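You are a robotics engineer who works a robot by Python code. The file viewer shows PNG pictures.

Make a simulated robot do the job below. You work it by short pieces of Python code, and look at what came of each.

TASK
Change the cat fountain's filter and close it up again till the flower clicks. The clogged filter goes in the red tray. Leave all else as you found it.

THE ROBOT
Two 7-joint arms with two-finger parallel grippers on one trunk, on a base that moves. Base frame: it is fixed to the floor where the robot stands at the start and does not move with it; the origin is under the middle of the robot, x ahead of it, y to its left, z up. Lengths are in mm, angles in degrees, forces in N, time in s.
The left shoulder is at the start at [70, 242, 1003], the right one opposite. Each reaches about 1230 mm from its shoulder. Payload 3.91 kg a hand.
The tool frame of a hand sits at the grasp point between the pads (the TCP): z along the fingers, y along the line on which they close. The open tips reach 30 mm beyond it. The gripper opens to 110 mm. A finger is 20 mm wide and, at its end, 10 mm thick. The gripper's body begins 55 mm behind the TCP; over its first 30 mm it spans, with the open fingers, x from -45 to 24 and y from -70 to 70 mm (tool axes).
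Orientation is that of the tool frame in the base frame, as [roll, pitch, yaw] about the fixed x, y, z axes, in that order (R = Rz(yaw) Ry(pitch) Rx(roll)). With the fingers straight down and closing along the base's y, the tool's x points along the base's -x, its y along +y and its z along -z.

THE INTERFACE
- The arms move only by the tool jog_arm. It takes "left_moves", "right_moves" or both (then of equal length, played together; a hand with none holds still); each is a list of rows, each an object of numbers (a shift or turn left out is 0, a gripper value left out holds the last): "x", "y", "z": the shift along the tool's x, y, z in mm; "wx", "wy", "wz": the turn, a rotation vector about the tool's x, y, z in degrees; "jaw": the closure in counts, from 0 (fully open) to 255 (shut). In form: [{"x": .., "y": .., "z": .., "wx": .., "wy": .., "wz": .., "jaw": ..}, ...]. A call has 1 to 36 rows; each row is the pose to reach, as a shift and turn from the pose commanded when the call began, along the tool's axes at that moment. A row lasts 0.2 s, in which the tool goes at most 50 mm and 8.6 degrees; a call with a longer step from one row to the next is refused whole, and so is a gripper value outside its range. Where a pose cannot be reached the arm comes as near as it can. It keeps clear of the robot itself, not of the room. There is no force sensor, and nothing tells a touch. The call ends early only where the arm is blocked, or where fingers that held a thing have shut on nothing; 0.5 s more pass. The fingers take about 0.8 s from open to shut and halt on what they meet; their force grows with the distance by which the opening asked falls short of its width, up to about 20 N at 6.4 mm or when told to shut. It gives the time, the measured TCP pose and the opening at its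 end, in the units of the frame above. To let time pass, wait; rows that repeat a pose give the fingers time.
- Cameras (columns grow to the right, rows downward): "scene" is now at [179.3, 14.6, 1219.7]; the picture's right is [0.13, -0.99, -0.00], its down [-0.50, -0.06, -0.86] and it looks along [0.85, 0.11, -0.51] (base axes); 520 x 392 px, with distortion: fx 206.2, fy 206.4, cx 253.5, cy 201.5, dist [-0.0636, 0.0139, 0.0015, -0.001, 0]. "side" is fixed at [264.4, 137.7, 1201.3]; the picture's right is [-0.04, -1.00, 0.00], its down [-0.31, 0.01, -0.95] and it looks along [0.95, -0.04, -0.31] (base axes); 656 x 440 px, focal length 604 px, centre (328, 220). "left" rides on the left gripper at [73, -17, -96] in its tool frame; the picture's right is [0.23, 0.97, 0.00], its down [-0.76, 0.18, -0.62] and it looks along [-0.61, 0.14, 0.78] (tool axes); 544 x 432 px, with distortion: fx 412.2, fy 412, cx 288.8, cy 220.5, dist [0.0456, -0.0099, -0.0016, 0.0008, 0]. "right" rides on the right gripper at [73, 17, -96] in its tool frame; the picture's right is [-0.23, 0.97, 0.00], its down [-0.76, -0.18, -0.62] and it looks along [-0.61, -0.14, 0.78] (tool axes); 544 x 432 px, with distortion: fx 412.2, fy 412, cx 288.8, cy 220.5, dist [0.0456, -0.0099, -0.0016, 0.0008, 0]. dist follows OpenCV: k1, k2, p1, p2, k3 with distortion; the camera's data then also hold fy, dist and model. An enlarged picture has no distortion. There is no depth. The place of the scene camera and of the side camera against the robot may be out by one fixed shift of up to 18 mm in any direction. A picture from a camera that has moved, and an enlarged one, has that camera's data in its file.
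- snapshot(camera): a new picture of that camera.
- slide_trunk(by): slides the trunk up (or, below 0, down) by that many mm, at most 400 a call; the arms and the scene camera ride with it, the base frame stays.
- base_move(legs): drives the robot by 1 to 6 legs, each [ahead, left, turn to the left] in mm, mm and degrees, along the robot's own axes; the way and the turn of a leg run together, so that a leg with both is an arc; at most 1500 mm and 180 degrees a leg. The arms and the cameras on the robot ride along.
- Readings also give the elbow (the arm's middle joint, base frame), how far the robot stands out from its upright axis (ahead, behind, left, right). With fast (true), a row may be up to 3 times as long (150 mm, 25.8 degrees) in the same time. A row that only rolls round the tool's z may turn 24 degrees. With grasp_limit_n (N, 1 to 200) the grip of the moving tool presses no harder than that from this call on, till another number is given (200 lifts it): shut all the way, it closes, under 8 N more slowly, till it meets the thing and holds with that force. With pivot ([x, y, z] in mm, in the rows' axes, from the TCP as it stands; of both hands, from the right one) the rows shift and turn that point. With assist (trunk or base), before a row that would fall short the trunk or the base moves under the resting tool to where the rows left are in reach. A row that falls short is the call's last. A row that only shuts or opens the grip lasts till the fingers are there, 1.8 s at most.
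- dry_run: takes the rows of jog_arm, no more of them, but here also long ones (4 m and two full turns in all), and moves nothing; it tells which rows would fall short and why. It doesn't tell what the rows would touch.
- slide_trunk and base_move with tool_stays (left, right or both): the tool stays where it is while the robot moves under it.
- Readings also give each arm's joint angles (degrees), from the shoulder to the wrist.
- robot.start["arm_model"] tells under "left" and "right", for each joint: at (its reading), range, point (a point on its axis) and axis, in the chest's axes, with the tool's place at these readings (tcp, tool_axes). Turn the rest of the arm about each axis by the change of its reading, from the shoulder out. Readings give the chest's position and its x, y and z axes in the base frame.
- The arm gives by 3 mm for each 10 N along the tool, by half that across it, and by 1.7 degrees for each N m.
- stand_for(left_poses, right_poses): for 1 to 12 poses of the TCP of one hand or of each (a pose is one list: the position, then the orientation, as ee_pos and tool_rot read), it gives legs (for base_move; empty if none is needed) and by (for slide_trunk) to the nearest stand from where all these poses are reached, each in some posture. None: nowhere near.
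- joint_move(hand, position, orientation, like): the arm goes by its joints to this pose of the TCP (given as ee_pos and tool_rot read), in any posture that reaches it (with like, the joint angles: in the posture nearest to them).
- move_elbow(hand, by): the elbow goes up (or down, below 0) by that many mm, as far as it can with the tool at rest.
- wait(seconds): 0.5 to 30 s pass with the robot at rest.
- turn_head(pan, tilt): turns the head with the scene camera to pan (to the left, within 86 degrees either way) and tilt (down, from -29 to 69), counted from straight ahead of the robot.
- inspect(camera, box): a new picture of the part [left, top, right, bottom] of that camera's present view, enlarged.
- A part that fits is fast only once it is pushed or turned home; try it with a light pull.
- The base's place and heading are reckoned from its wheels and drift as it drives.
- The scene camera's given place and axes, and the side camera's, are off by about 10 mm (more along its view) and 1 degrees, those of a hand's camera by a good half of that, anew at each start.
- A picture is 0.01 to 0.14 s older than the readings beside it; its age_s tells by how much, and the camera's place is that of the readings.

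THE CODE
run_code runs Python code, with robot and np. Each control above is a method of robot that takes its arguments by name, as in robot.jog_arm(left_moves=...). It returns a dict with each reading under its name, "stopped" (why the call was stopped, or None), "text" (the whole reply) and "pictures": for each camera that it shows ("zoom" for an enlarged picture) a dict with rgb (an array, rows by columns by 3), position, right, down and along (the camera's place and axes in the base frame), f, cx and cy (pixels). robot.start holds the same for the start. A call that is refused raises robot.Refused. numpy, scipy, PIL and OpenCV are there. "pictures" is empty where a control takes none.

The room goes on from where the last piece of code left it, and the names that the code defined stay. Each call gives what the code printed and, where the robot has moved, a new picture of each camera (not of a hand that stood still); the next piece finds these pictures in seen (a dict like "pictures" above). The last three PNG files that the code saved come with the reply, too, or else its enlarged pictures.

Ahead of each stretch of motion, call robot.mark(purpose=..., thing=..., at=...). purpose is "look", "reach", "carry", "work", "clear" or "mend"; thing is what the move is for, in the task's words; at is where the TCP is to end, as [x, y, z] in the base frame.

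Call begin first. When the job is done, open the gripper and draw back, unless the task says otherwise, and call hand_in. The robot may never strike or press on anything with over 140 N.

Request:
begin()

```text
The code runs in /workdir/runs/start0.
time: 0.0
left_ee_pos: [643.6, 285.4, 1028.3]
left_tool_rot: [-180.0, -0.1, -179.9]
left_finger_gap: 110.1
left_joint angles: [86.7, 55.7, -59.5, 117.2, 101.3, -115.2, 63.5]
left_elbow: [402.1, 667.0, 1004.2]
right_ee_pos: [775.7, -414.8, 1061.9]
right_tool_rot: [179.9, -0.1, 180.0]
right_finger_gap: 110.1
right_joint angles: [94.0, 56.2, -67.3, 94.7, -85.6, 115.3, -140.2]
right_elbow: [398.5, -674.3, 1039.6]
trunk travel left (down, up): [-448.0, 492.0]
robot x, y, heading: [0.1, 2.0, 0.4]
stands out: [843.0, 270.0, 765.0, 767.0]
chest position: [9.1, -1.0, 1001.9]
chest axes: [[1.0, 0.0, -0.0091], [0.0, 1.0, 0.0004], [0.0091, -0.0004, 1.0]]
head pan, tilt: [7.3, 30.0]
at 0 s; pictures: scene, right, left, side
```

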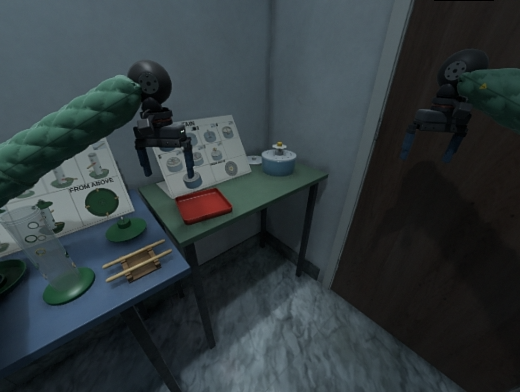

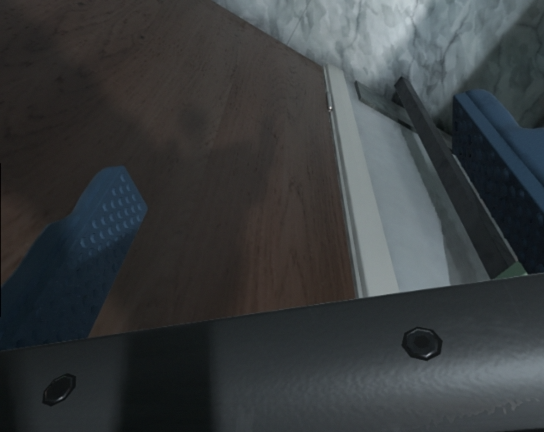

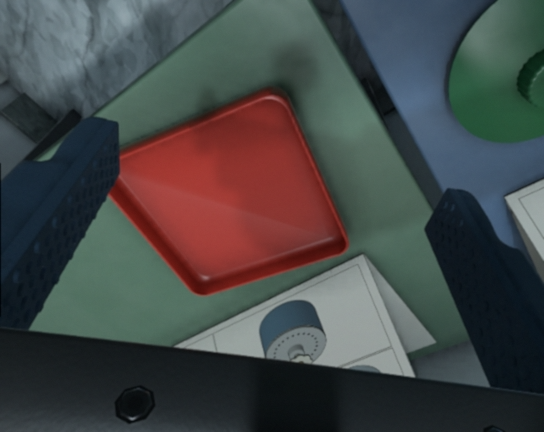

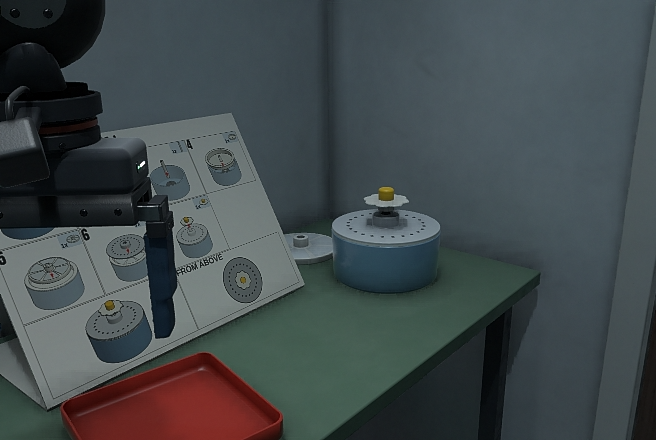

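```python
from PIL import Image
def sv(p,name,gain=1.0):
    im=np.clip(p['rgb'].astype(float)*gain,0,255).astype(np.uint8)
    Image.fromarray(im).save(name)
a=robot.inspect(camera='side',box=[270,160,460,310]); sv(a['pictures']['zoom'],'a.png',1.4)
b=robot.inspect(camera='side',box=[0,100,320,420]); sv(b['pictures']['zoom'],'b.png',1.4)
c=robot.inspect(camera='scene',box=[135,100,335,250]); sv(c['pictures']['zoom'],'c.png',1.4)
print(a['text'])
print({k:v for k,v in a['pictures']['zoom'].items() if k!='rgb'}, a['pictures']['zoom']['rgb'].shape)
print(robot.start.keys())
print(robot.start['arm_model'])
```

```text
2.93 times; it has an f, cx and cy of its own
{'position': array([ 264.4,  137.7, 1201.3]), 'right': array([-0.0423, -0.9991,  0.    ]), 'down': array([-0.3067,  0.013 , -0.9517]), 'along': array([ 0.9509, -0.0403, -0.307 ]), 'f': 1773.0, 'cx': 219.5, 'cy': 176.0, 'age_s': 0.119} (440, 656, 3)
dict_keys(['stopped', 'text', 'time', 'left_ee_pos', 'left_tool_rot', 'left_finger_gap', 'left_joint angles', 'left_elbow', 'right_ee_pos', 'right_tool_rot', 'right_finger_gap', 'right_joint angles', 'right_elbow', 'trunk travel left (down, up)', 'robot x, y, heading', 'stands out', 'chest position', 'chest axes', 'head pan, tilt', 'pictures', 'arm_model'])
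{'left': {'at': [86.72, 55.73, -59.48, 117.21, 101.33, -115.24, 63.46], 'range': [[-66.0, 170.0], [-23.0, 147.0], [-147.0, 147.0], [2.0, 144.0], [-164.0, 164.0], [-115.0, 115.0], [-172.0, 172.0]], 'point': [[60.9, 156.3, 1.2], [60.9, 242.9, 1.2], [152.1, 377.0, -3.3], [392.3, 671.9, 3.9], [486.8, 561.7, 80.3], [621.5, 287.0, 227.4], [622.5, 287.0, 172.4]], 'axis': [[0.0, -1.0, 0.0004], [0.0482, 0.0004, 0.9988], [-0.5624, -0.8264, 0.0275], [0.3777, -0.2863, -0.8805], [-0.397, 0.8091, -0.4334], [-0.8944, -0.447, -0.0153], [-0.0171, 0.0001, 0.9999]], 'slides': [False, False, False, False, False, False, False], 'tcp': [624.8, 287.0, 37.4], 'tool_axes': [[-0.9999, -0.0002, -0.0171], [-0.0002, 1.0, -0.0001], [0.0171, -0.0001, -0.9999]]}, 'right': {'at': [93.98, 56.25, -67.32, 94.7, -85.63, 115.34, -140.19], 'range': [[-66.0, 170.0], [-23.0, 147.0], [-147.0, 147.0], [2.0, 144.0], [-164.0, 164.0], [-115.0, 115.0], [-172.0, 172.0]], 'point': [[60.9, -155.4, 1.4], [60.9, -242.1, 1.4], [150.8, -377.0, 8.5], [387.7, -672.7, 41.7], [520.1, -609.4, 114.8], [753.2, -412.8, 264.0], [754.2, -412.8, 209.0]], 'axis': [[0.0, -1.0, 0.0004], [0.0785, -0.0004, -0.9969], [0.5539, -0.8314, 0.044], [-0.3921, -0.2139, 0.8947], [0.6867, 0.5792, 0.4393], [-0.6403, 0.768, -0.0117], [0.0172, -0.0009, -0.9999]], 'slides': [False, False, False, False, False, False, False], 'tcp': [756.5, -412.9, 74.0], 'tool_axes': [[-0.9999, -0.0002, -0.0172], [-0.0001, 1.0, -0.0009], [0.0172, -0.0009, -0.9999]]}}
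at 0 s; pictures: a.png, b.png, c.png
```

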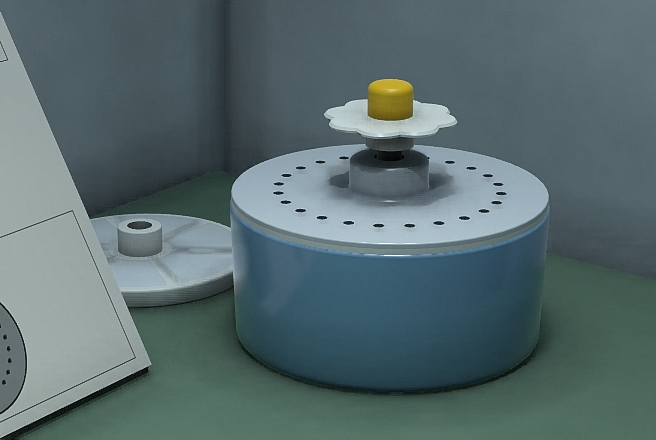

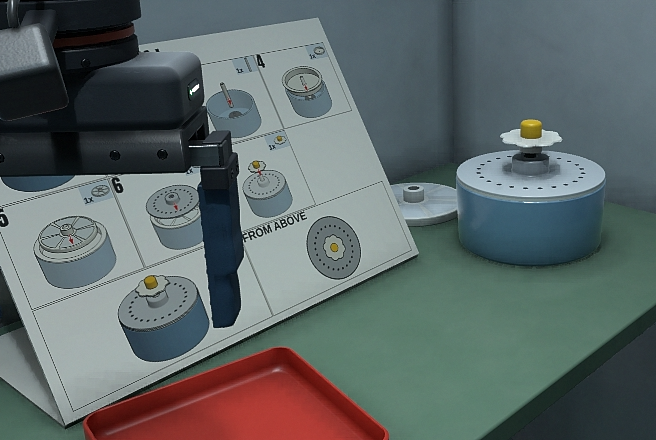

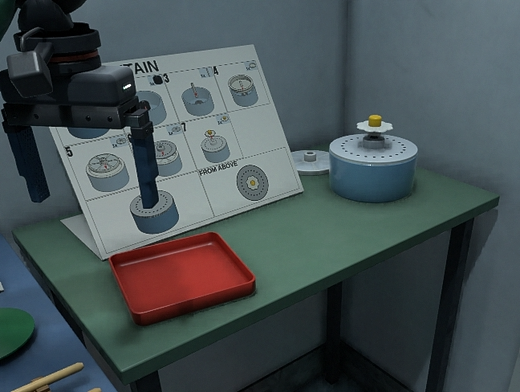

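```python
a=robot.inspect(camera='side',box=[140,125,250,200]); sv(a['pictures']['zoom'],'a.png',1.6)
b=robot.inspect(camera='side',box=[0,225,150,325]); sv(b['pictures']['zoom'],'b.png',1.6)
c=robot.inspect(camera='side',box=[160,190,280,310]); sv(c['pictures']['zoom'],'c.png',1.6)
```

```text
at 0 s; pictures: a.png, b.png, c.png
```

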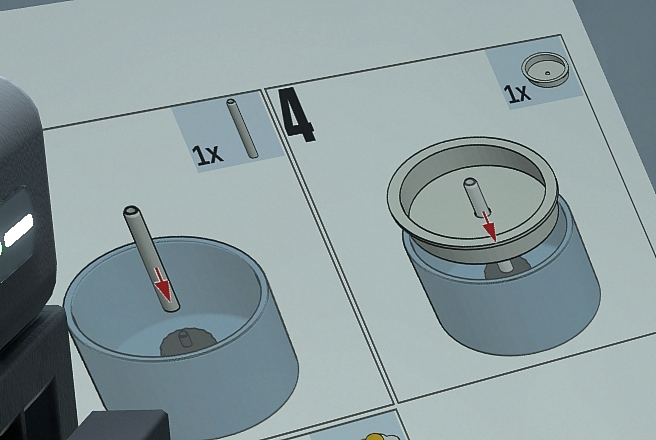

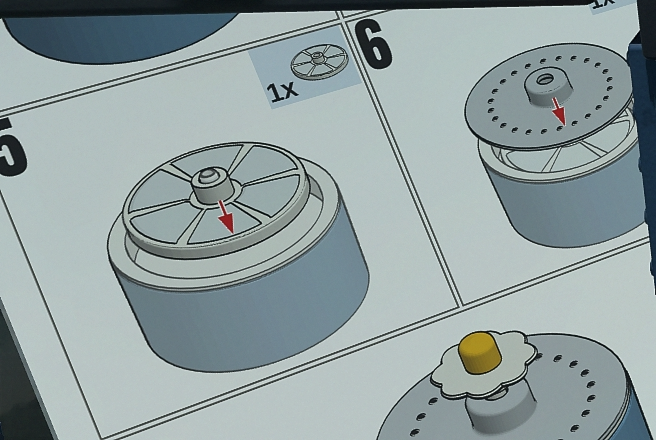

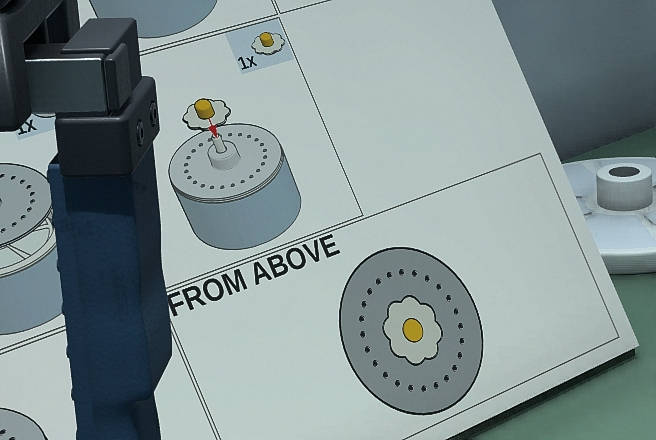

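```python
sF=robot.inspect(camera='side',box=[325,180,445,300])['pictures']['zoom']; sv(sF,'a.png',1.5)
cF=robot.inspect(camera='scene',box=[230,125,317,190])['pictures']['zoom']; sv(cF,'b.png',1.5)
sT=robot.inspect(camera='side',box=[332,175,441,248])['pictures']['zoom']; sv(sT,'c.png',1.5)
for p in (sF,cF,sT): print({k:v for k,v in p.items() if k!='rgb'})
```

```text
{'position': array([ 264.4,  137.7, 1201.3]), 'right': array([-0.0423, -0.9991,  0.    ]), 'down': array([-0.3067,  0.013 , -0.9517]), 'along': array([ 0.9509, -0.0403, -0.307 ]), 'f': 2216.3, 'cx': 119.0, 'cy': 146.7, 'age_s': 0.119}
{'position': array([ 179.3,   14.6, 1219.7]), 'right': array([ 0.1267, -0.9919, -0.0016]), 'down': array([-0.5033, -0.0629, -0.8618]), 'along': array([ 0.8548,  0.11  , -0.5072]), 'f': 1213.2, 'cx': 139.7, 'cy': 458.1, 'age_s': 0.037}
{'position': array([ 264.4,  137.7, 1201.3]), 'right': array([-0.0423, -0.9991,  0.    ]), 'down': array([-0.3067,  0.013 , -0.9517]), 'along': array([ 0.9509, -0.0403, -0.307 ]), 'f': 3637.8, 'cx': -24.1, 'cy': 271.2, 'age_s': 0.119}
at 0 s; pictures: a.png, b.png, c.png
```

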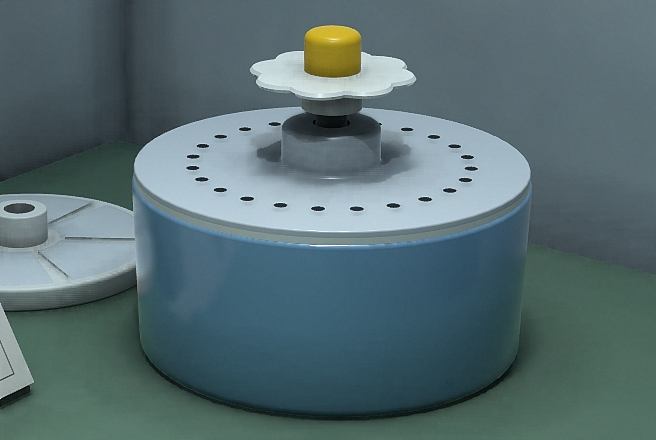

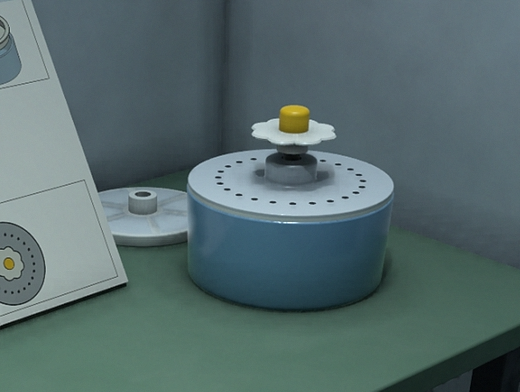

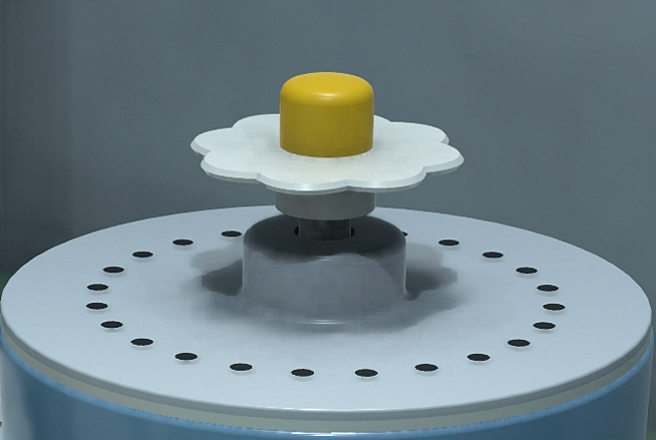

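```python
import cv2
from scipy.spatial.transform import Rotation as Rot
np.set_printoptions(precision=1,suppress=True)
def ray(p,u,v):
    f=p['f']; fy=p.get('fy',f)
    if 'dist' in p and p['dist'] is not None:
        K=np.array([[f,0,p['cx']],[0,fy,p['cy']],[0,0,1.]])
        x,y=cv2.undistortPoints(np.array([[[u,v]]],float),K,np.array(p['dist'],float))[0,0]
    else:
        x,y=(u-p['cx'])/f,(v-p['cy'])/fy
    d=x*np.array(p['right'])+y*np.array(p['down'])+np.array(p['along'])
    return np.array(p['position'],float),d/np.linalg.norm(d)
def proj(p,P):
    P=np.atleast_2d(np.array(P,float))-np.array(p['position'])
    c=np.stack([P@p['right'],P@p['down'],P@p['along']],1)
    f=p['f']; fy=p.get('fy',f)
    K=np.array([[f,0,p['cx']],[0,fy,p['cy']],[0,0,1.]])
    d=np.array(p['dist'],float) if p.get('dist') is not None else np.zeros(5)
    return cv2.projectPoints(c,np.zeros(3),np.zeros(3),K,d)[0][:,0]
def tri(*rays):
    A=np.zeros((3,3));b=np.zeros(3)
    for o,d in rays:
        M=np.eye(3)-np.outer(d,d);A+=M;b+=M@o
    P=np.linalg.solve(A,b)
    return P,[round(float(np.linalg.norm(np.cross(P-o,d))),1) for o,d in rays]
def onz(p,u,v,z):
    o,d=ray(p,u,v); return o+d*(z-o[2])/d[2]
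S0=robot.start['pictures']
print({k:v for k,v in S0['left'].items() if k!='rgb'})
print('knob top',tri(ray(sF,333,33),ray(cF,294.5,110)))
print('filter top',tri(ray(sF,19,208),ray(cF,143,194)))
print('table corner',tri(ray(S0['side'],540,272),ray(S0['scene'],328,175.5)))
# tray corners: side (206,353) far ; left cam: 
print('tray far', tri(ray(S0['side'],207,353),ray(S0['left'],198,293),ray(S0['scene'],217.5,188.5)))
print('tray left', tri(ray(S0['side'],62,404),ray(S0['left'],347,249),ray(S0['scene'],176,198.5)))
print('card corner', tri(ray(S0['side'],47,406),ray(S0['left'],364,255),ray(S0['scene'],174,199)))
for n in ('scene','left','side'):
    im=Image.fromarray(np.clip(S0[n]['rgb']*1.5,0,255).astype(np.uint8)); im.resize((im.width*2,im.height*2),Image.LANCZOS).save(n+'.png')
```

```text
{'position': array([ 570.6,  269. , 1123.5]), 'right': array([-0.2,  1. ,  0. ]), 'down': array([0.8, 0.2, 0.6]), 'along': array([ 0.6,  0.1, -0.8]), 'f': 412.2, 'cx': 288.8, 'cy': 220.5, 'fy': 412.0, 'dist': array([ 0., -0., -0.,  0.,  0.]), 'model': 'radial', 'age_s': 0.036}
knob top (array([1114. ,   16.2,  976.8]), [3.3, 3.3])
filter top (array([1186. ,  141.9,  881.1]), [4.9, 4.9])
table corner (array([1088.6, -215.5,  846.9]), [1.9, 1.9])
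tray far (array([899.3, 253. , 839.9]), [5.4, 3.2, 2.9])
tray left (array([810.1, 386.9, 835.4]), [4.9, 6.4, 4.9])
card corner (array([830.3, 411.3, 819.1]), [4.6, 4.1, 3.2])
at 0 s; pictures: scene.png, left.png, side.png
```

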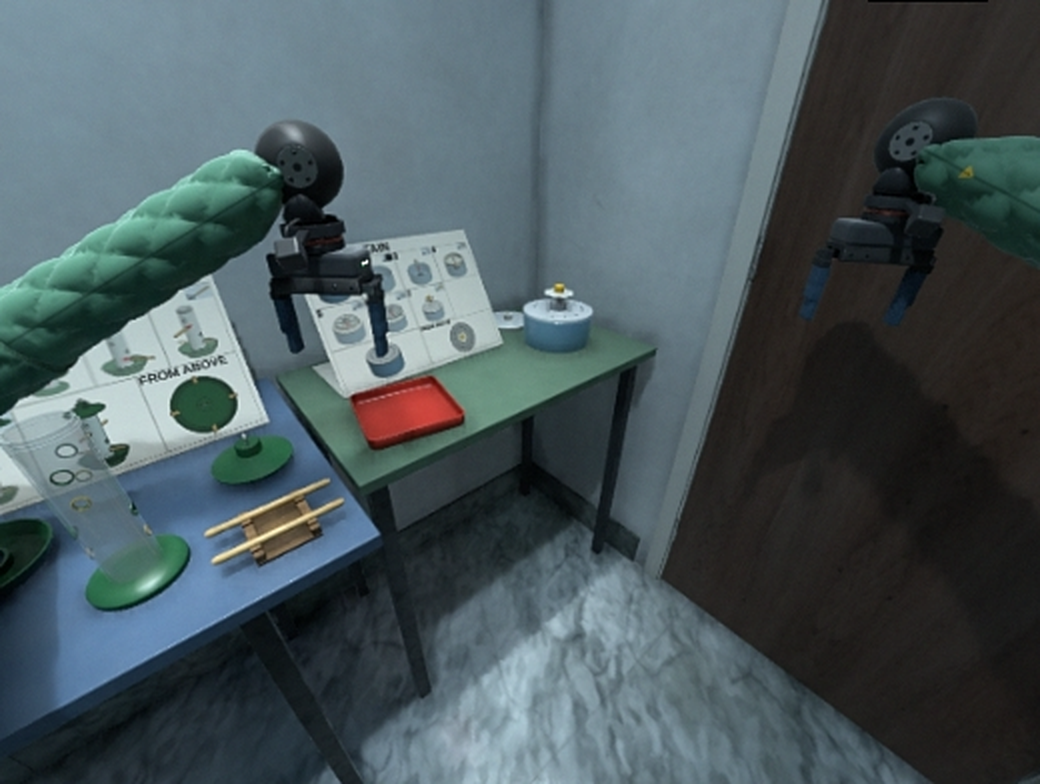

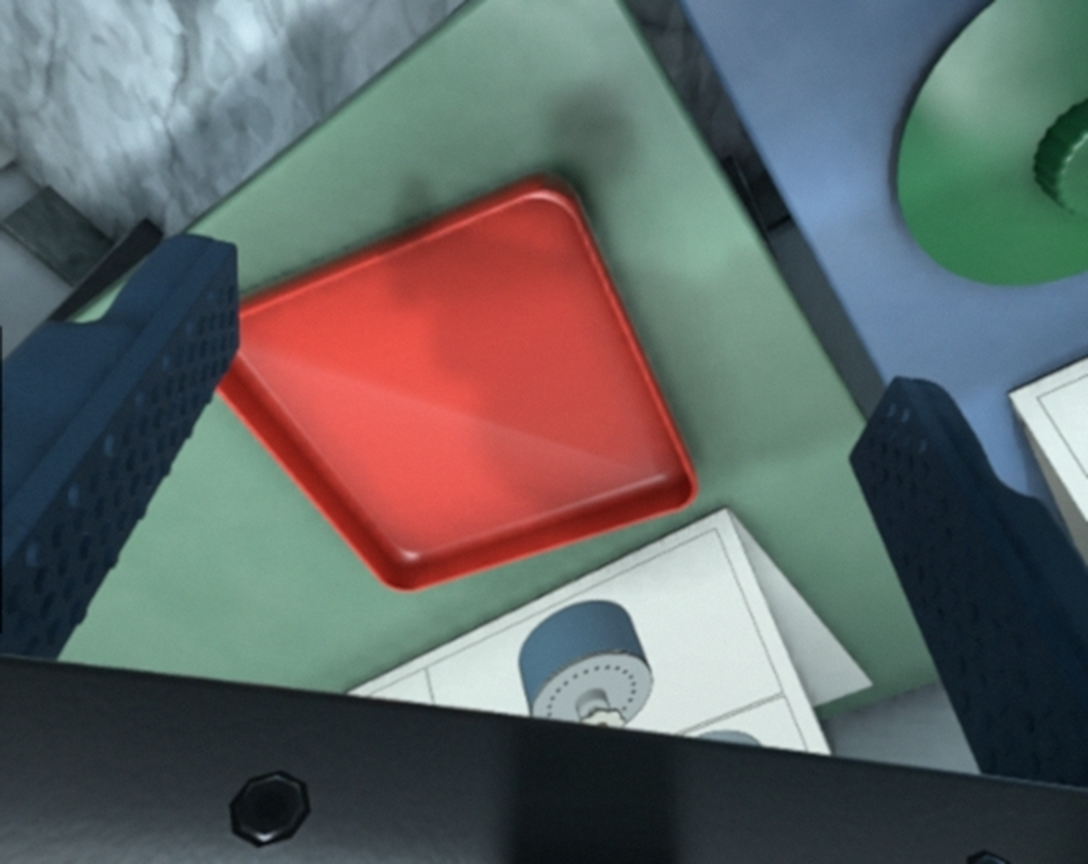

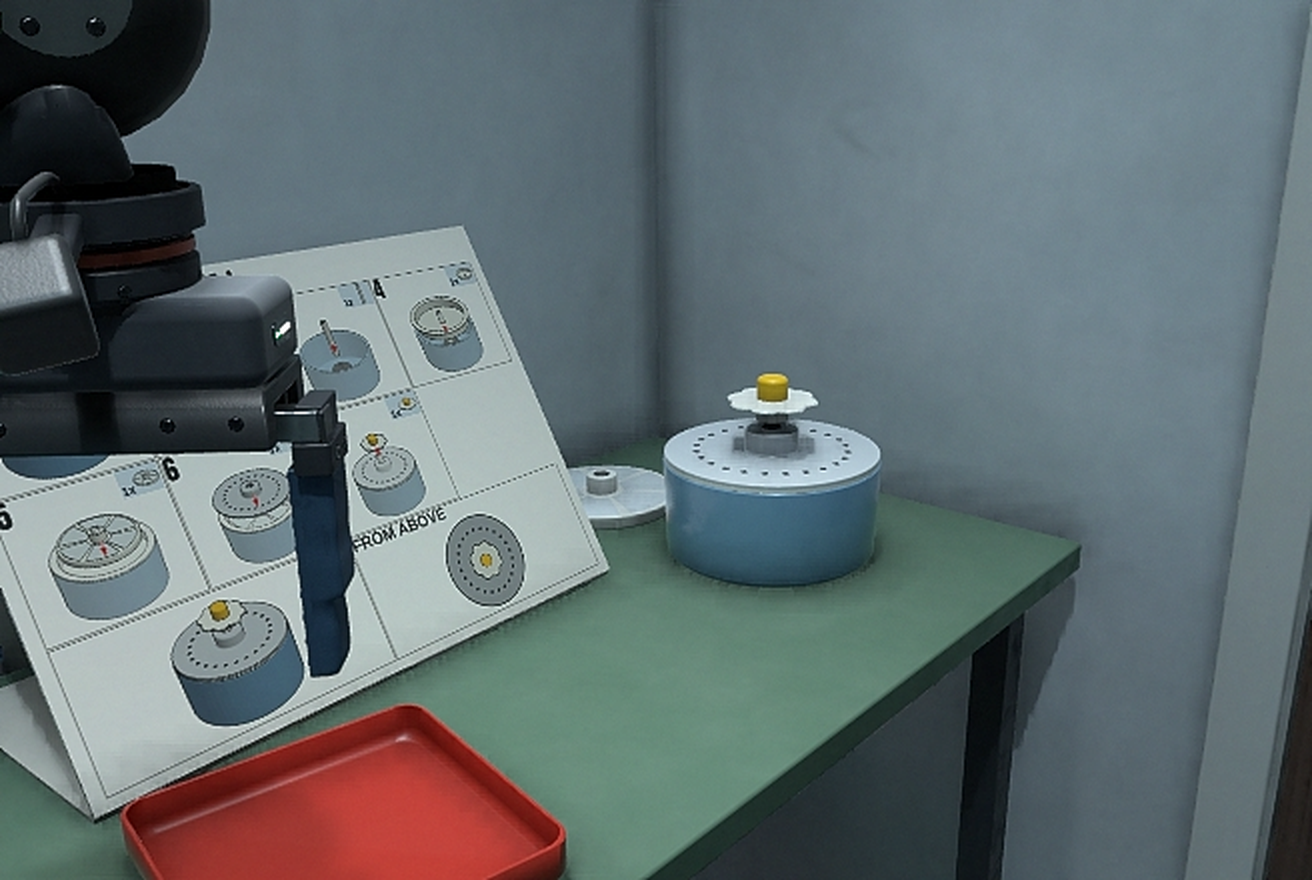

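```python
np.set_printoptions(precision=2,suppress=True)
def topview(p,z,xr,yr,s=1.0,gain=1.5,grid=100):
    xs=np.arange(xr[1],xr[0],-1/s); ys=np.arange(yr[1],yr[0],-1/s)
    X,Y=np.meshgrid(xs,ys,indexing='ij')
    P=np.stack([X.ravel(),Y.ravel(),np.full(X.size,z)],1)
    Q=P-np.array(p['position']); c=np.stack([Q@p['right'],Q@p['down'],Q@p['along']],1)
    x=c[:,0]/c[:,2];y=c[:,1]/c[:,2]
    if p.get('dist') is not None:
        k1,k2,p1,p2,k3=p['dist'];r2=x*x+y*y;g=1+k1*r2+k2*r2*r2
        x,y=x*g+2*p1*x*y+p2*(r2+2*x*x),y*g+p1*(r2+2*y*y)+2*p2*x*y
    u=(p['f']*x+p['cx']);v=(p.get('fy',p['f'])*y+p['cy']);u[c[:,2]<=0]=-10
    im=cv2.remap(np.clip(p['rgb']*gain,0,255).astype(np.uint8),u.reshape(X.shape).astype(np.float32),v.reshape(X.shape).astype(np.float32),cv2.INTER_CUBIC)
    if grid:
        for x in range(int(np.ceil(xr[0]/grid)*grid),int(xr[1]),grid):
            r=int((xr[1]-x)*s);cv2.line(im,(0,r),(im.shape[1],r),(255,255,0),1);cv2.putText(im,str(x),(2,r-2),0,0.4,(255,255,255))
        for y in range(int(np.ceil(yr[0]/grid)*grid),int(yr[1]),grid):
            r=int((yr[1]-y)*s);cv2.line(im,(r,0),(r,im.shape[0]),(255,255,0),1);cv2.putText(im,str(y),(r+2,12),0,0.4,(255,255,255))
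    return im
Image.fromarray(topview(S0['scene'],820,(300,1600),(-500,900),0.7)).save('a.png')
Image.fromarray(topview(S0['side'],820,(300,1600),(-500,900),0.7)).save('b.png')
Image.fromarray(topview(S0['scene'],0,(0,1900),(-1500,1200),0.37,grid=200)).save('c.png')
```

```text
at 0 s; pictures: a.png, b.png, c.png
```

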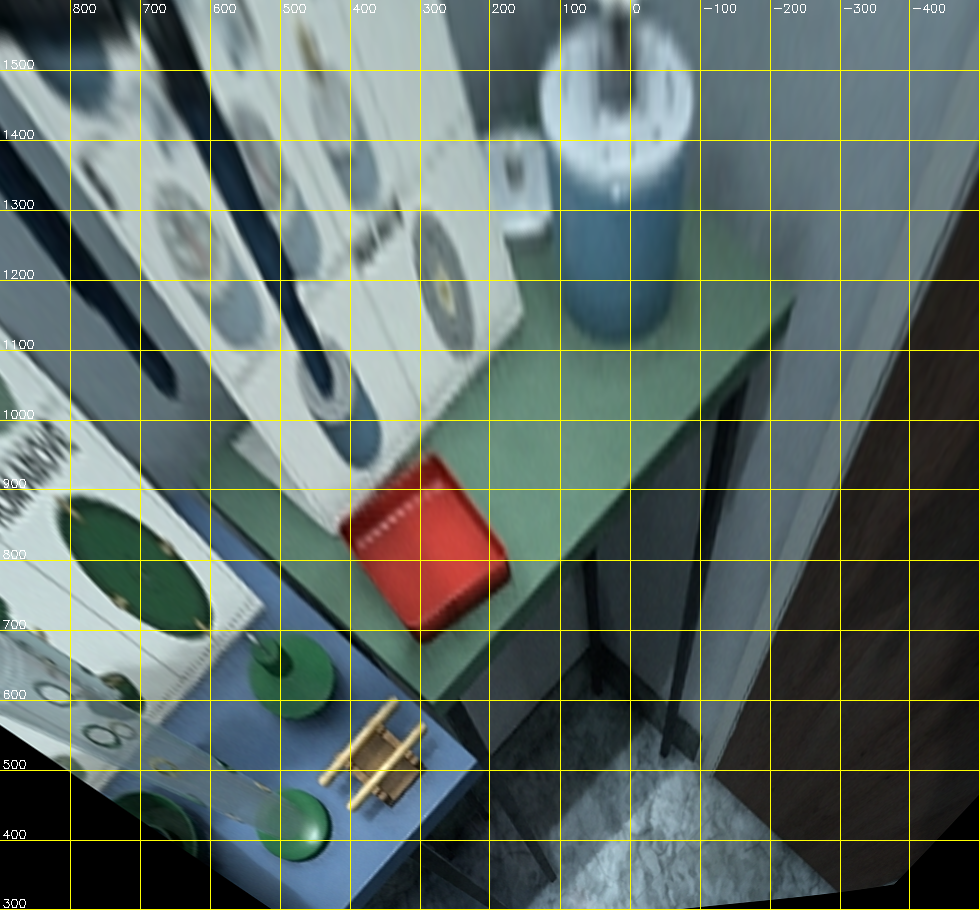

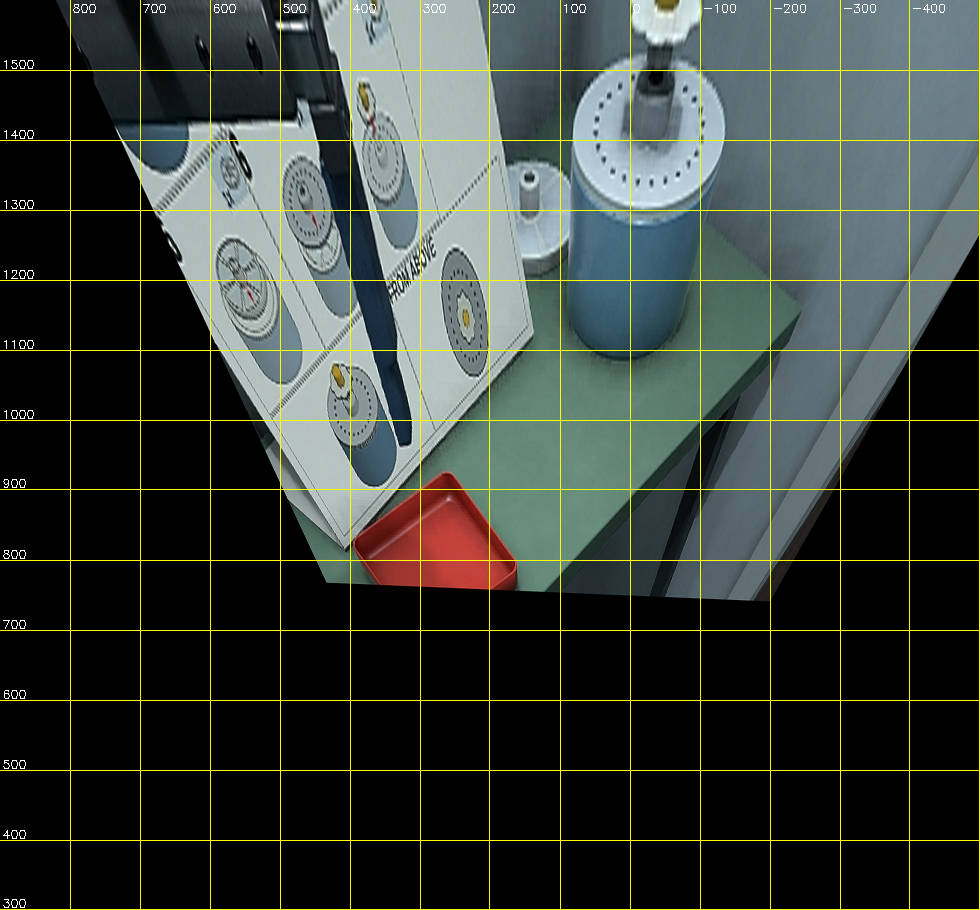

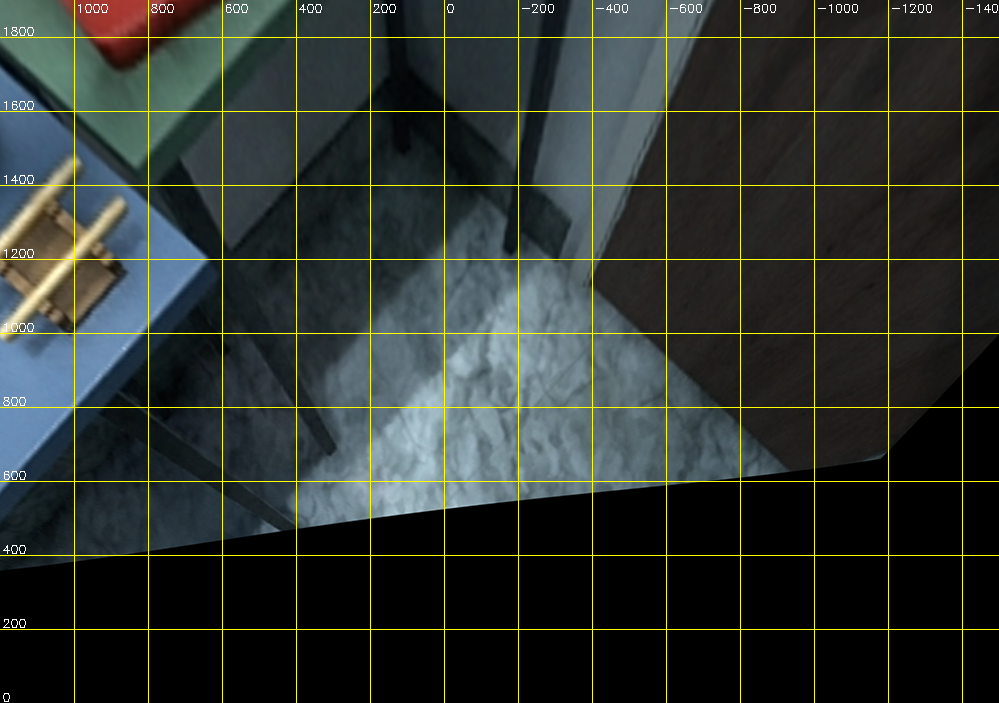

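```python
U=np.array([0.733,-0.680,0]);V=np.array([0.680,0.733,0])
def uv(P): P=np.array(P,float); return np.array([P@U,P@V,P[2]])
def onplane(p,u,v,n,d):
    o,r=ray(p,u,v); return o+r*(d-o@n)/(r@n)
for nm,br,tr in (('side',(304,286),(231,113)),('scene',(251.5,172.5),(232.3,115))):
    B=onz(S0[nm],*br,820); T=onplane(S0[nm],*tr,U,B@U); print(nm,B,uv(B),T,uv(T))
robot.mark(purpose='look',thing='floor ahead and the cat fountain',at=[643.6,285.4,1028.3])
r=robot.turn_head(pan=15,tilt=47)
print(r['text'])
H1=robot.snapshot(camera='scene')['pictures']['scene']
def big(p,name,k=2,gain=1.5):
    im=Image.fromarray(np.clip(p['rgb']*gain,0,255).astype(np.uint8)); im.resize((im.width*k,im.height*k),Image.LANCZOS).save(name)
big(H1,'a.png')
Image.fromarray(topview(H1,0,(-100,1700),(-1200,1200),0.4,grid=200)).save('b.png')
```

```text
side [1117.23  138.44  820.  ] [724.79 861.19 820.  ] [1219.65  248.84 1070.55] [ 724.79 1011.77 1070.55]
scene [1136.85  147.68  820.  ] [732.89 881.3  820.  ] [1236.19  254.75 1078.55] [ 732.89 1027.34 1078.55]
time: 1.2
left_ee_pos: [643.7, 285.3, 1028.1]
left_tool_rot: [179.9, -0.1, -179.9]
left_finger_gap: 110.1
left_joint angles: [86.7, 55.7, -59.5, 117.2, 101.3, -115.3, 63.5]
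left_elbow: [400.9, 668.3, 1003.0]
right_ee_pos: [775.9, -415.0, 1061.6]
right_tool_rot: [179.9, -0.1, 180.0]
right_finger_gap: 110.1
right_joint angles: [94.0, 56.2, -67.3, 94.6, -85.6, 115.4, -140.2]
right_elbow: [398.5, -674.3, 1039.6]
trunk travel left (down, up): [-448.0, 492.0]
robot x, y, heading: [0.1, 2.0, 0.4]
stands out: [844.0, 270.0, 765.0, 767.0]
chest position: [9.1, -1.0, 1001.9]
chest axes: [[1.0, 0.0, -0.0091], [0.0, 1.0, 0.0004], [0.0091, -0.0004, 1.0]]
head pan, tilt: [15.0, 47.0]
at 1 s; pictures: scene, side, a.png, b.png
```

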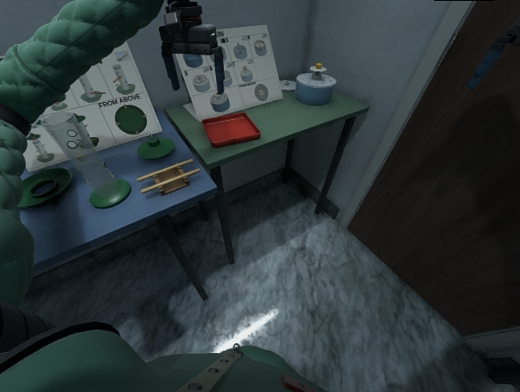

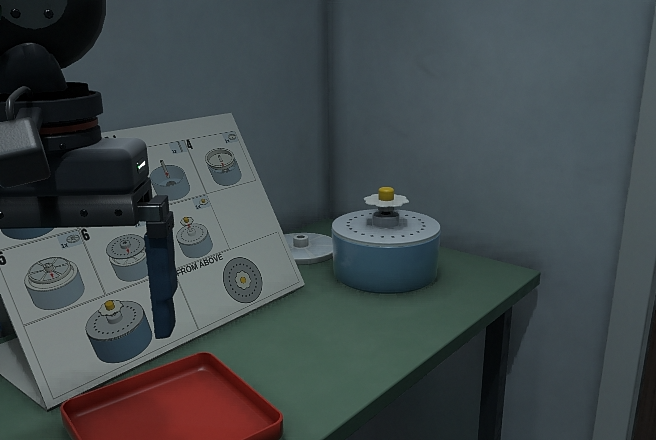

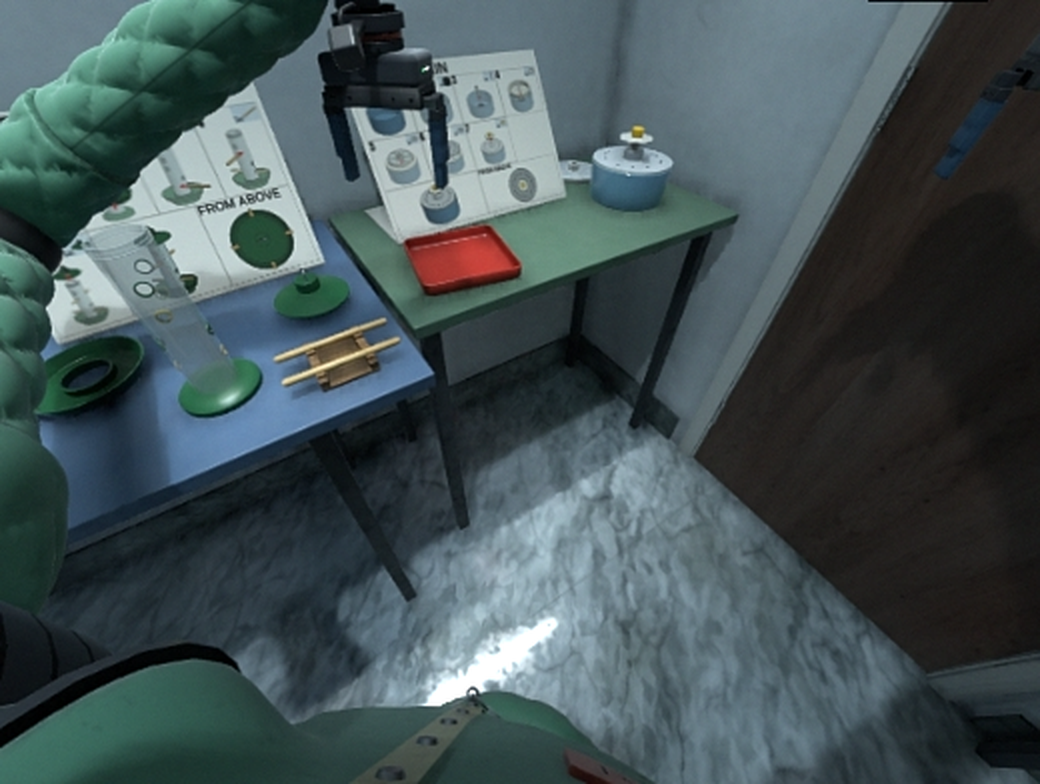

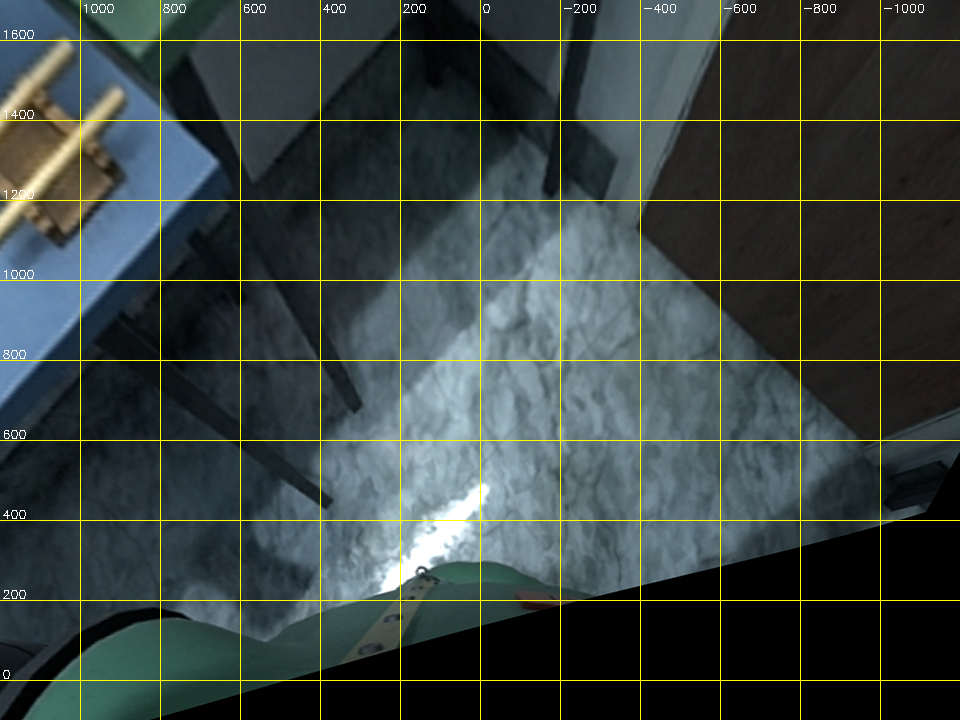

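```python
from scipy.optimize import least_squares
AM=robot.start['arm_model']
def fk_chest(hand,q):
    m=AM[hand]; R=np.eye(3); t=np.zeros(3); pts=[]
    for i in range(7):
        p=np.array(m['point'][i]); a=np.array(m['axis'][i]); a=a/np.linalg.norm(a)
        pts.append(R@p+t)
        Ri=Rot.from_rotvec(a*np.radians(q[i]-m['at'][i])).as_matrix()
        t=R@(p-Ri@p)+t; R=R@Ri
    return R@np.array(m['tcp'])+t, R@np.array(m['tool_axes']).T, np.array(pts)
def fk(hand,q,cp,cR):
    p,R,pts=fk_chest(hand,q); return cR@p+cp, cR@R, pts@cR.T+cp
def Rdown(yaw):  # yaw: heading of the side away from the hand camera
    return Rot.from_euler('z',yaw,degrees=True).as_matrix()@np.diag([-1.,1,-1])
def swivel(hand,pts):
    S,E,W=pts[1],pts[3],pts[5]; a=(W-S)/np.linalg.norm(W-S)
    h=np.cross([0,0,1],a); h/=np.linalg.norm(h); up=np.cross(a,h)
    if hand=='right': h=-h
    return np.degrees(np.arctan2((E-S)@up,(E-S)@h))
def ik(hand,P,R,cp,cR,sw,q0):
    lo,hi=np.array(AM[hand]['range']).T
    def f(q):
        p,Rr,pts=fk(hand,q,cp,cR)
        return np.r_[p-P,np.degrees(Rot.from_matrix(Rr@R.T).as_rotvec())*5,(swivel(hand,pts)-sw)*0.2]
    s=least_squares(f,np.clip(q0,lo+.1,hi-.1),bounds=(lo,hi)); return s.x,np.linalg.norm(s.fun[:6]),fk(hand,s.x,cp,cR)[2]
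st=r
cp=np.array(st['chest position']);cR=np.array(st['chest axes']).T
for h in ('left','right'):
    p,R,pts=fk(h,st[h+'_joint angles'],cp,cR); print(h,p,pts[3],swivel(h,pts))
def xy(u,v,z): return U*u+V*v+np.array([0,0,z])
def test(bx,by,th,dz):
    cR=Rot.from_euler('z',th,degrees=True).as_matrix(); cp=np.array([bx,by,1002+dz])+cR@[9,-1,0]
    print('base',bx,by,th,uv([bx,by,0]))
    for h,nm,P,yaw,sw in (('right','start',[775,-415,1062],0,-20),('right','flower',[1175,5,965],20,-20),('right','park',[880,-230,1050],10,-20),('left','lid',[1175,5,925],-10,0),('left','lid',[1175,5,925],-10,30),('left','set',xy(630,740,845),0,20),('left','tray',[790,280,860],0,20),('left','new',[1280,140,850],47,0),('left','new',[1280,140,850],47,40),('left','new',[1280,140,850],47,70)):
        q,e,pts=ik(h,np.array(P,float),Rdown(yaw),cp,cR,sw,np.array(AM[h]['at']))
        print(h,nm,round(e,1),np.round(q),'S',uv(pts[1]).round(),'E',uv(pts[3]).round(),'W',uv(pts[5]).round(),round(swivel(h,pts)))
test(310,-20,-15,280)
# feeder tube
print(onz(H1,110,194,820),onz(H1,110,194,780))
B=onz(H1,110,194,820); o,d=ray(H1,57,120); print(o+d*np.linalg.norm((B-o)[:2])/np.linalg.norm(d[:2]))
```

```text
left [ 634.34  285.93 1033.39] [ 401.66  670.72 1002.36] -18.284667519291578
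right [ 766.59 -413.98 1069.31] [ 397.54 -673.43 1039.95] -17.472264521265195
base 310 -20 -15 [240.83 196.14   0.  ]
right start 0.0 [  51.   58.  -50.  133. -100.  108. -128.] S [ 416.   14. 1283.] E [ 852. -256. 1108.] W [ 850.  223. 1252.] -20
right flower 0.0 [  72.   -2.  -78.   66. -111.   94. -150.] S [ 416.   14. 1283.] E [ 849.  303. 1131.] W [ 858.  803. 1155.] -20
right park 0.0 [  66.   35.  -69.  122. -103.  106. -123.] S [ 416.   14. 1283.] E [ 927.  -37. 1110.] W [ 801.  430. 1240.] -20
left lid 0.0 [ 77.  44. -90.  92.  81. -82.  53.] S [ 190.  443. 1283.] E [ 383.  941. 1193.] W [ 858.  803. 1115.] 0
left lid 0.0 [ 103.   37. -129.   92.  101.  -59.   53.] S [ 190.  443. 1283.] E [ 438.  918. 1362.] W [ 858.  803. 1115.] 30
left set 0.0 [  92.   58. -124.  120.   74.  -62.   81.] S [ 190.  443. 1283.] E [ 263.  980. 1277.] W [ 630.  740. 1035.] 20
left tray 0.0 [ 109.   87. -147.  140.   60.  -66.   74.] S [ 190.  443. 1283.] E [ -13.  945. 1270.] W [ 389.  742. 1050.] 19
left new 0.0 [ 70.  46. -86.  74.  80. -77.  91.] S [ 190.  443. 1283.] E [ 357.  942. 1155.] W [ 843.  973. 1040.] 0
left new 0.0 [  99.   37. -138.   74.  113.  -53.   88.] S [ 190.  443. 1283.] E [ 438.  922. 1329.] W [ 843.  973. 1040.] 40
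left new 0.1 [ 103.   33. -147.   74.  122.  -48.   84.] S [ 190.  443. 1283.] E [ 463.  905. 1358.] W [ 843.  973. 1040.] 49
[414.7  477.59 820.  ] [442.55 526.87 780.  ]
[ 413.68  478.16 1020.53]
at 1 s; pictures: none, as the robot has not moved
```

```python
test(255,-55,-10,320)
test(270,-50,-12,320)
print(robot.stand_for(left_poses=[[1280,140,850,180,0,-133],[1175,5,925,180,0,180],[790,280,860,180,0,180]],right_poses=[[1175,5,965,180,0,180]]))
# back wall
for px in ((165,109),(227,192),(283,170),(35,271)):
    print(px,uv(onz(H1,*px,820)),uv(onz(H1,*px,100)),uv(onz(H1,*px,0)))
z=robot.inspect(camera='scene',box=[400,0,520,200])['pictures']['zoom']; sv(z,'a.png',2.2)
z=robot.inspect(camera='scene',box=[180,130,380,280])['pictures']['zoom']; sv(z,'b.png',2.2)
```

```text
base 255 -55 -10 [224.31 133.09   0.  ]
right start 0.0 [  48.   57.  -51.  130. -105.  105. -127.] S [ 415.  -33. 1323.] E [ 866. -262. 1128.] W [ 850.  223. 1252.] -20
right flower 0.0 [  72.   -4.  -77.   54. -112.   90. -155.] S [ 415.  -33. 1323.] E [ 809.  305. 1167.] W [ 858.  803. 1155.] -20
right park 0.0 [  64.   35.  -69.  117. -107.  104. -124.] S [ 415.  -33. 1323.] E [ 923.  -44. 1134.] W [ 801.  430. 1240.] -20
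left lid 0.0 [ 76.  36. -91.  79.  81. -79.  44.] S [ 152.  374. 1323.] E [ 370.  858. 1213.] W [ 858.  803. 1115.] 0
left lid 0.0 [  96.   30. -126.   79.  104.  -60.   43.] S [ 152.  374. 1323.] E [ 422.  843. 1359.] W [ 858.  803. 1115.] 30
left set 0.0 [  87.   52. -120.  109.   77.  -60.   71.] S [ 152.  374. 1323.] E [ 233.  909. 1288.] W [ 630.  740. 1035.] 20
left tray 0.0 [  87.   79. -124.  129.   64.  -62.   67.] S [ 152.  374. 1323.] E [ -23.  886. 1295.] W [ 389.  742. 1050.] 20
left new 0.0 [ 71.  34. -87.  55.  82. -75.  79.] S [ 152.  374. 1323.] E [ 379.  844. 1175.] W [ 843.  973. 1040.] 0
left new 0.0 [  90.   28. -133.   55.  119.  -56.   75.] S [ 152.  374. 1323.] E [ 440.  833. 1302.] W [ 843.  973. 1040.] 40
left new 0.0 [  94.   23. -147.   55.  133.  -51.   70.] S [ 152.  374. 1323.] E [ 470.  813. 1333.] W [ 843.  973. 1040.] 53
base 270 -50 -12 [231.91 146.95   0.  ]
right start 0.0 [  49.   56.  -52.  130. -105.  106. -127.] S [ 417.  -26. 1323.] E [ 864. -262. 1128.] W [ 850.  223. 1252.] -20
right flower 0.0 [  71.   -4.  -78.   56. -112.   91. -154.] S [ 417.  -26. 1323.] E [ 816.  304. 1164.] W [ 858.  803. 1155.] -20
right park 0.0 [  64.   34.  -70.  118. -107.  104. -124.] S [ 417.  -26. 1323.] E [ 924.  -44. 1133.] W [ 801.  430. 1240.] -20
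left lid 0.0 [ 75.  39. -90.  83.  80. -79.  46.] S [ 168.  390. 1323.] E [ 373.  880. 1213.] W [ 858.  803. 1115.] 0
left lid 0.0 [  97.   33. -127.   83.  102.  -59.   46.] S [ 168.  390. 1323.] E [ 429.  864. 1365.] W [ 858.  803. 1115.] 30
left set 0.0 [  87.   55. -121.  112.   75.  -60.   73.] S [ 168.  390. 1323.] E [ 241.  926. 1289.] W [ 630.  740. 1035.] 20
left tray 0.0 [  84.   83. -123.  131.   62.  -63.   68.] S [ 168.  390. 1323.] E [ -20.  898. 1293.] W [ 389.  742. 1050.] 20
left new 0.0 [ 70.  38. -86.  61.  81. -75.  82.] S [ 168.  390. 1323.] E [ 372.  870. 1175.] W [ 843.  973. 1040.] 0
left new 0.0 [  92.   32. -134.   61.  116.  -55.   79.] S [ 168.  390. 1323.] E [ 441.  859. 1315.] W [ 843.  973. 1040.] 40
left new 0.0 [  96.   27. -147.   61.  130.  -49.   74.] S [ 168.  390. 1323.] E [ 472.  839. 1348.] W [ 843.  973. 1040.] 52
{'stopped': None, 'text': 'legs: [[375.0, -150.0, 0.0]]\nby: 100.0', 'legs': [[375.0, -150.0, 0.0]], 'by': 100.0, 'pictures': {}}
(165, 109) [ 243.18 1068.22  820.  ] [ 525.77 2915.88  100.  ] [ 565.01 3172.5     0.  ]
(227, 192) [237.95 475.2  820.  ] [ 510.25 1158.18  100.  ] [ 548.08 1253.04    0.  ]
(283, 170) [411.1  469.27 820.  ] [1023.48 1140.6   100.  ] [1108.53 1233.84    0.  ]
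(35, 271) [-176.61  484.59  820.  ] [-718.51 1186.03  100.  ] [-793.77 1283.45    0.  ]
at 1 s; pictures: scene, side, a.png, b.png
```

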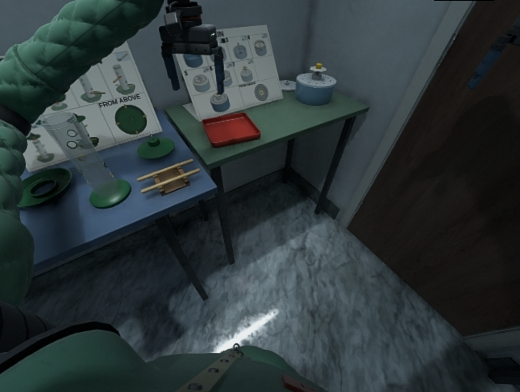

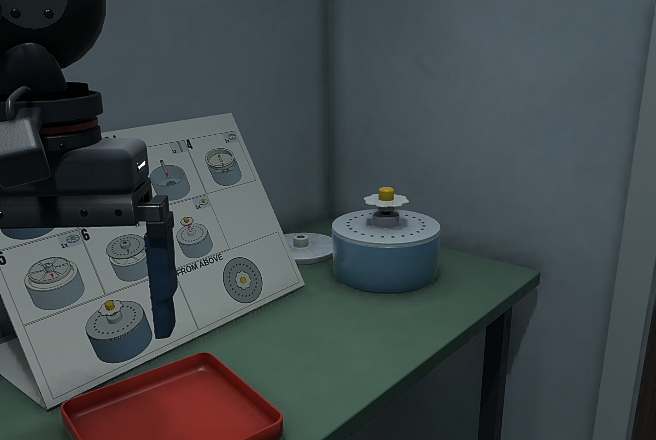

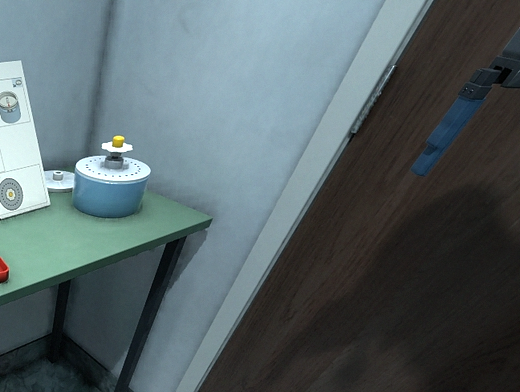

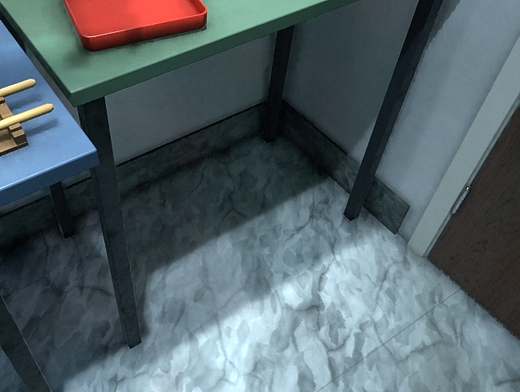

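```python
robot.mark(purpose='reach',thing="cat fountain's flower",at=[776,-415,1062])
r=robot.slide_trunk(by=300,tool_stays='right'); print(r['text'])
assert r['stopped'] is None and r['left_elbow'][2]>1230
```

```text
time: 6.1
left_ee_pos: [643.4, 286.8, 1326.3]
left_tool_rot: [179.9, -0.1, -179.9]
left_finger_gap: 110.1
left_joint angles: [86.7, 55.8, -59.4, 117.5, 101.5, -115.3, 63.7]
left_elbow: [398.9, 671.8, 1301.1]
right_ee_pos: [775.5, -413.7, 1059.4]
right_tool_rot: [179.9, -0.1, 180.0]
right_finger_gap: 110.1
right_joint angles: [74.3, 61.1, -74.2, 101.3, -97.2, 93.2, -141.0]
right_elbow: [354.8, -699.5, 1232.8]
trunk travel left (down, up): [-748.0, 192.0]
robot x, y, heading: [0.1, 2.0, 0.4]
stands out: [833.0, 270.0, 766.0, 789.0]
chest position: [11.4, -0.4, 1301.5]
chest axes: [[1.0, 0.0, -0.0089], [0.0, 1.0, 0.0006], [0.0089, -0.0006, 1.0]]
head pan, tilt: [15.0, 47.0]
at 6 s; pictures: scene, left, side
```

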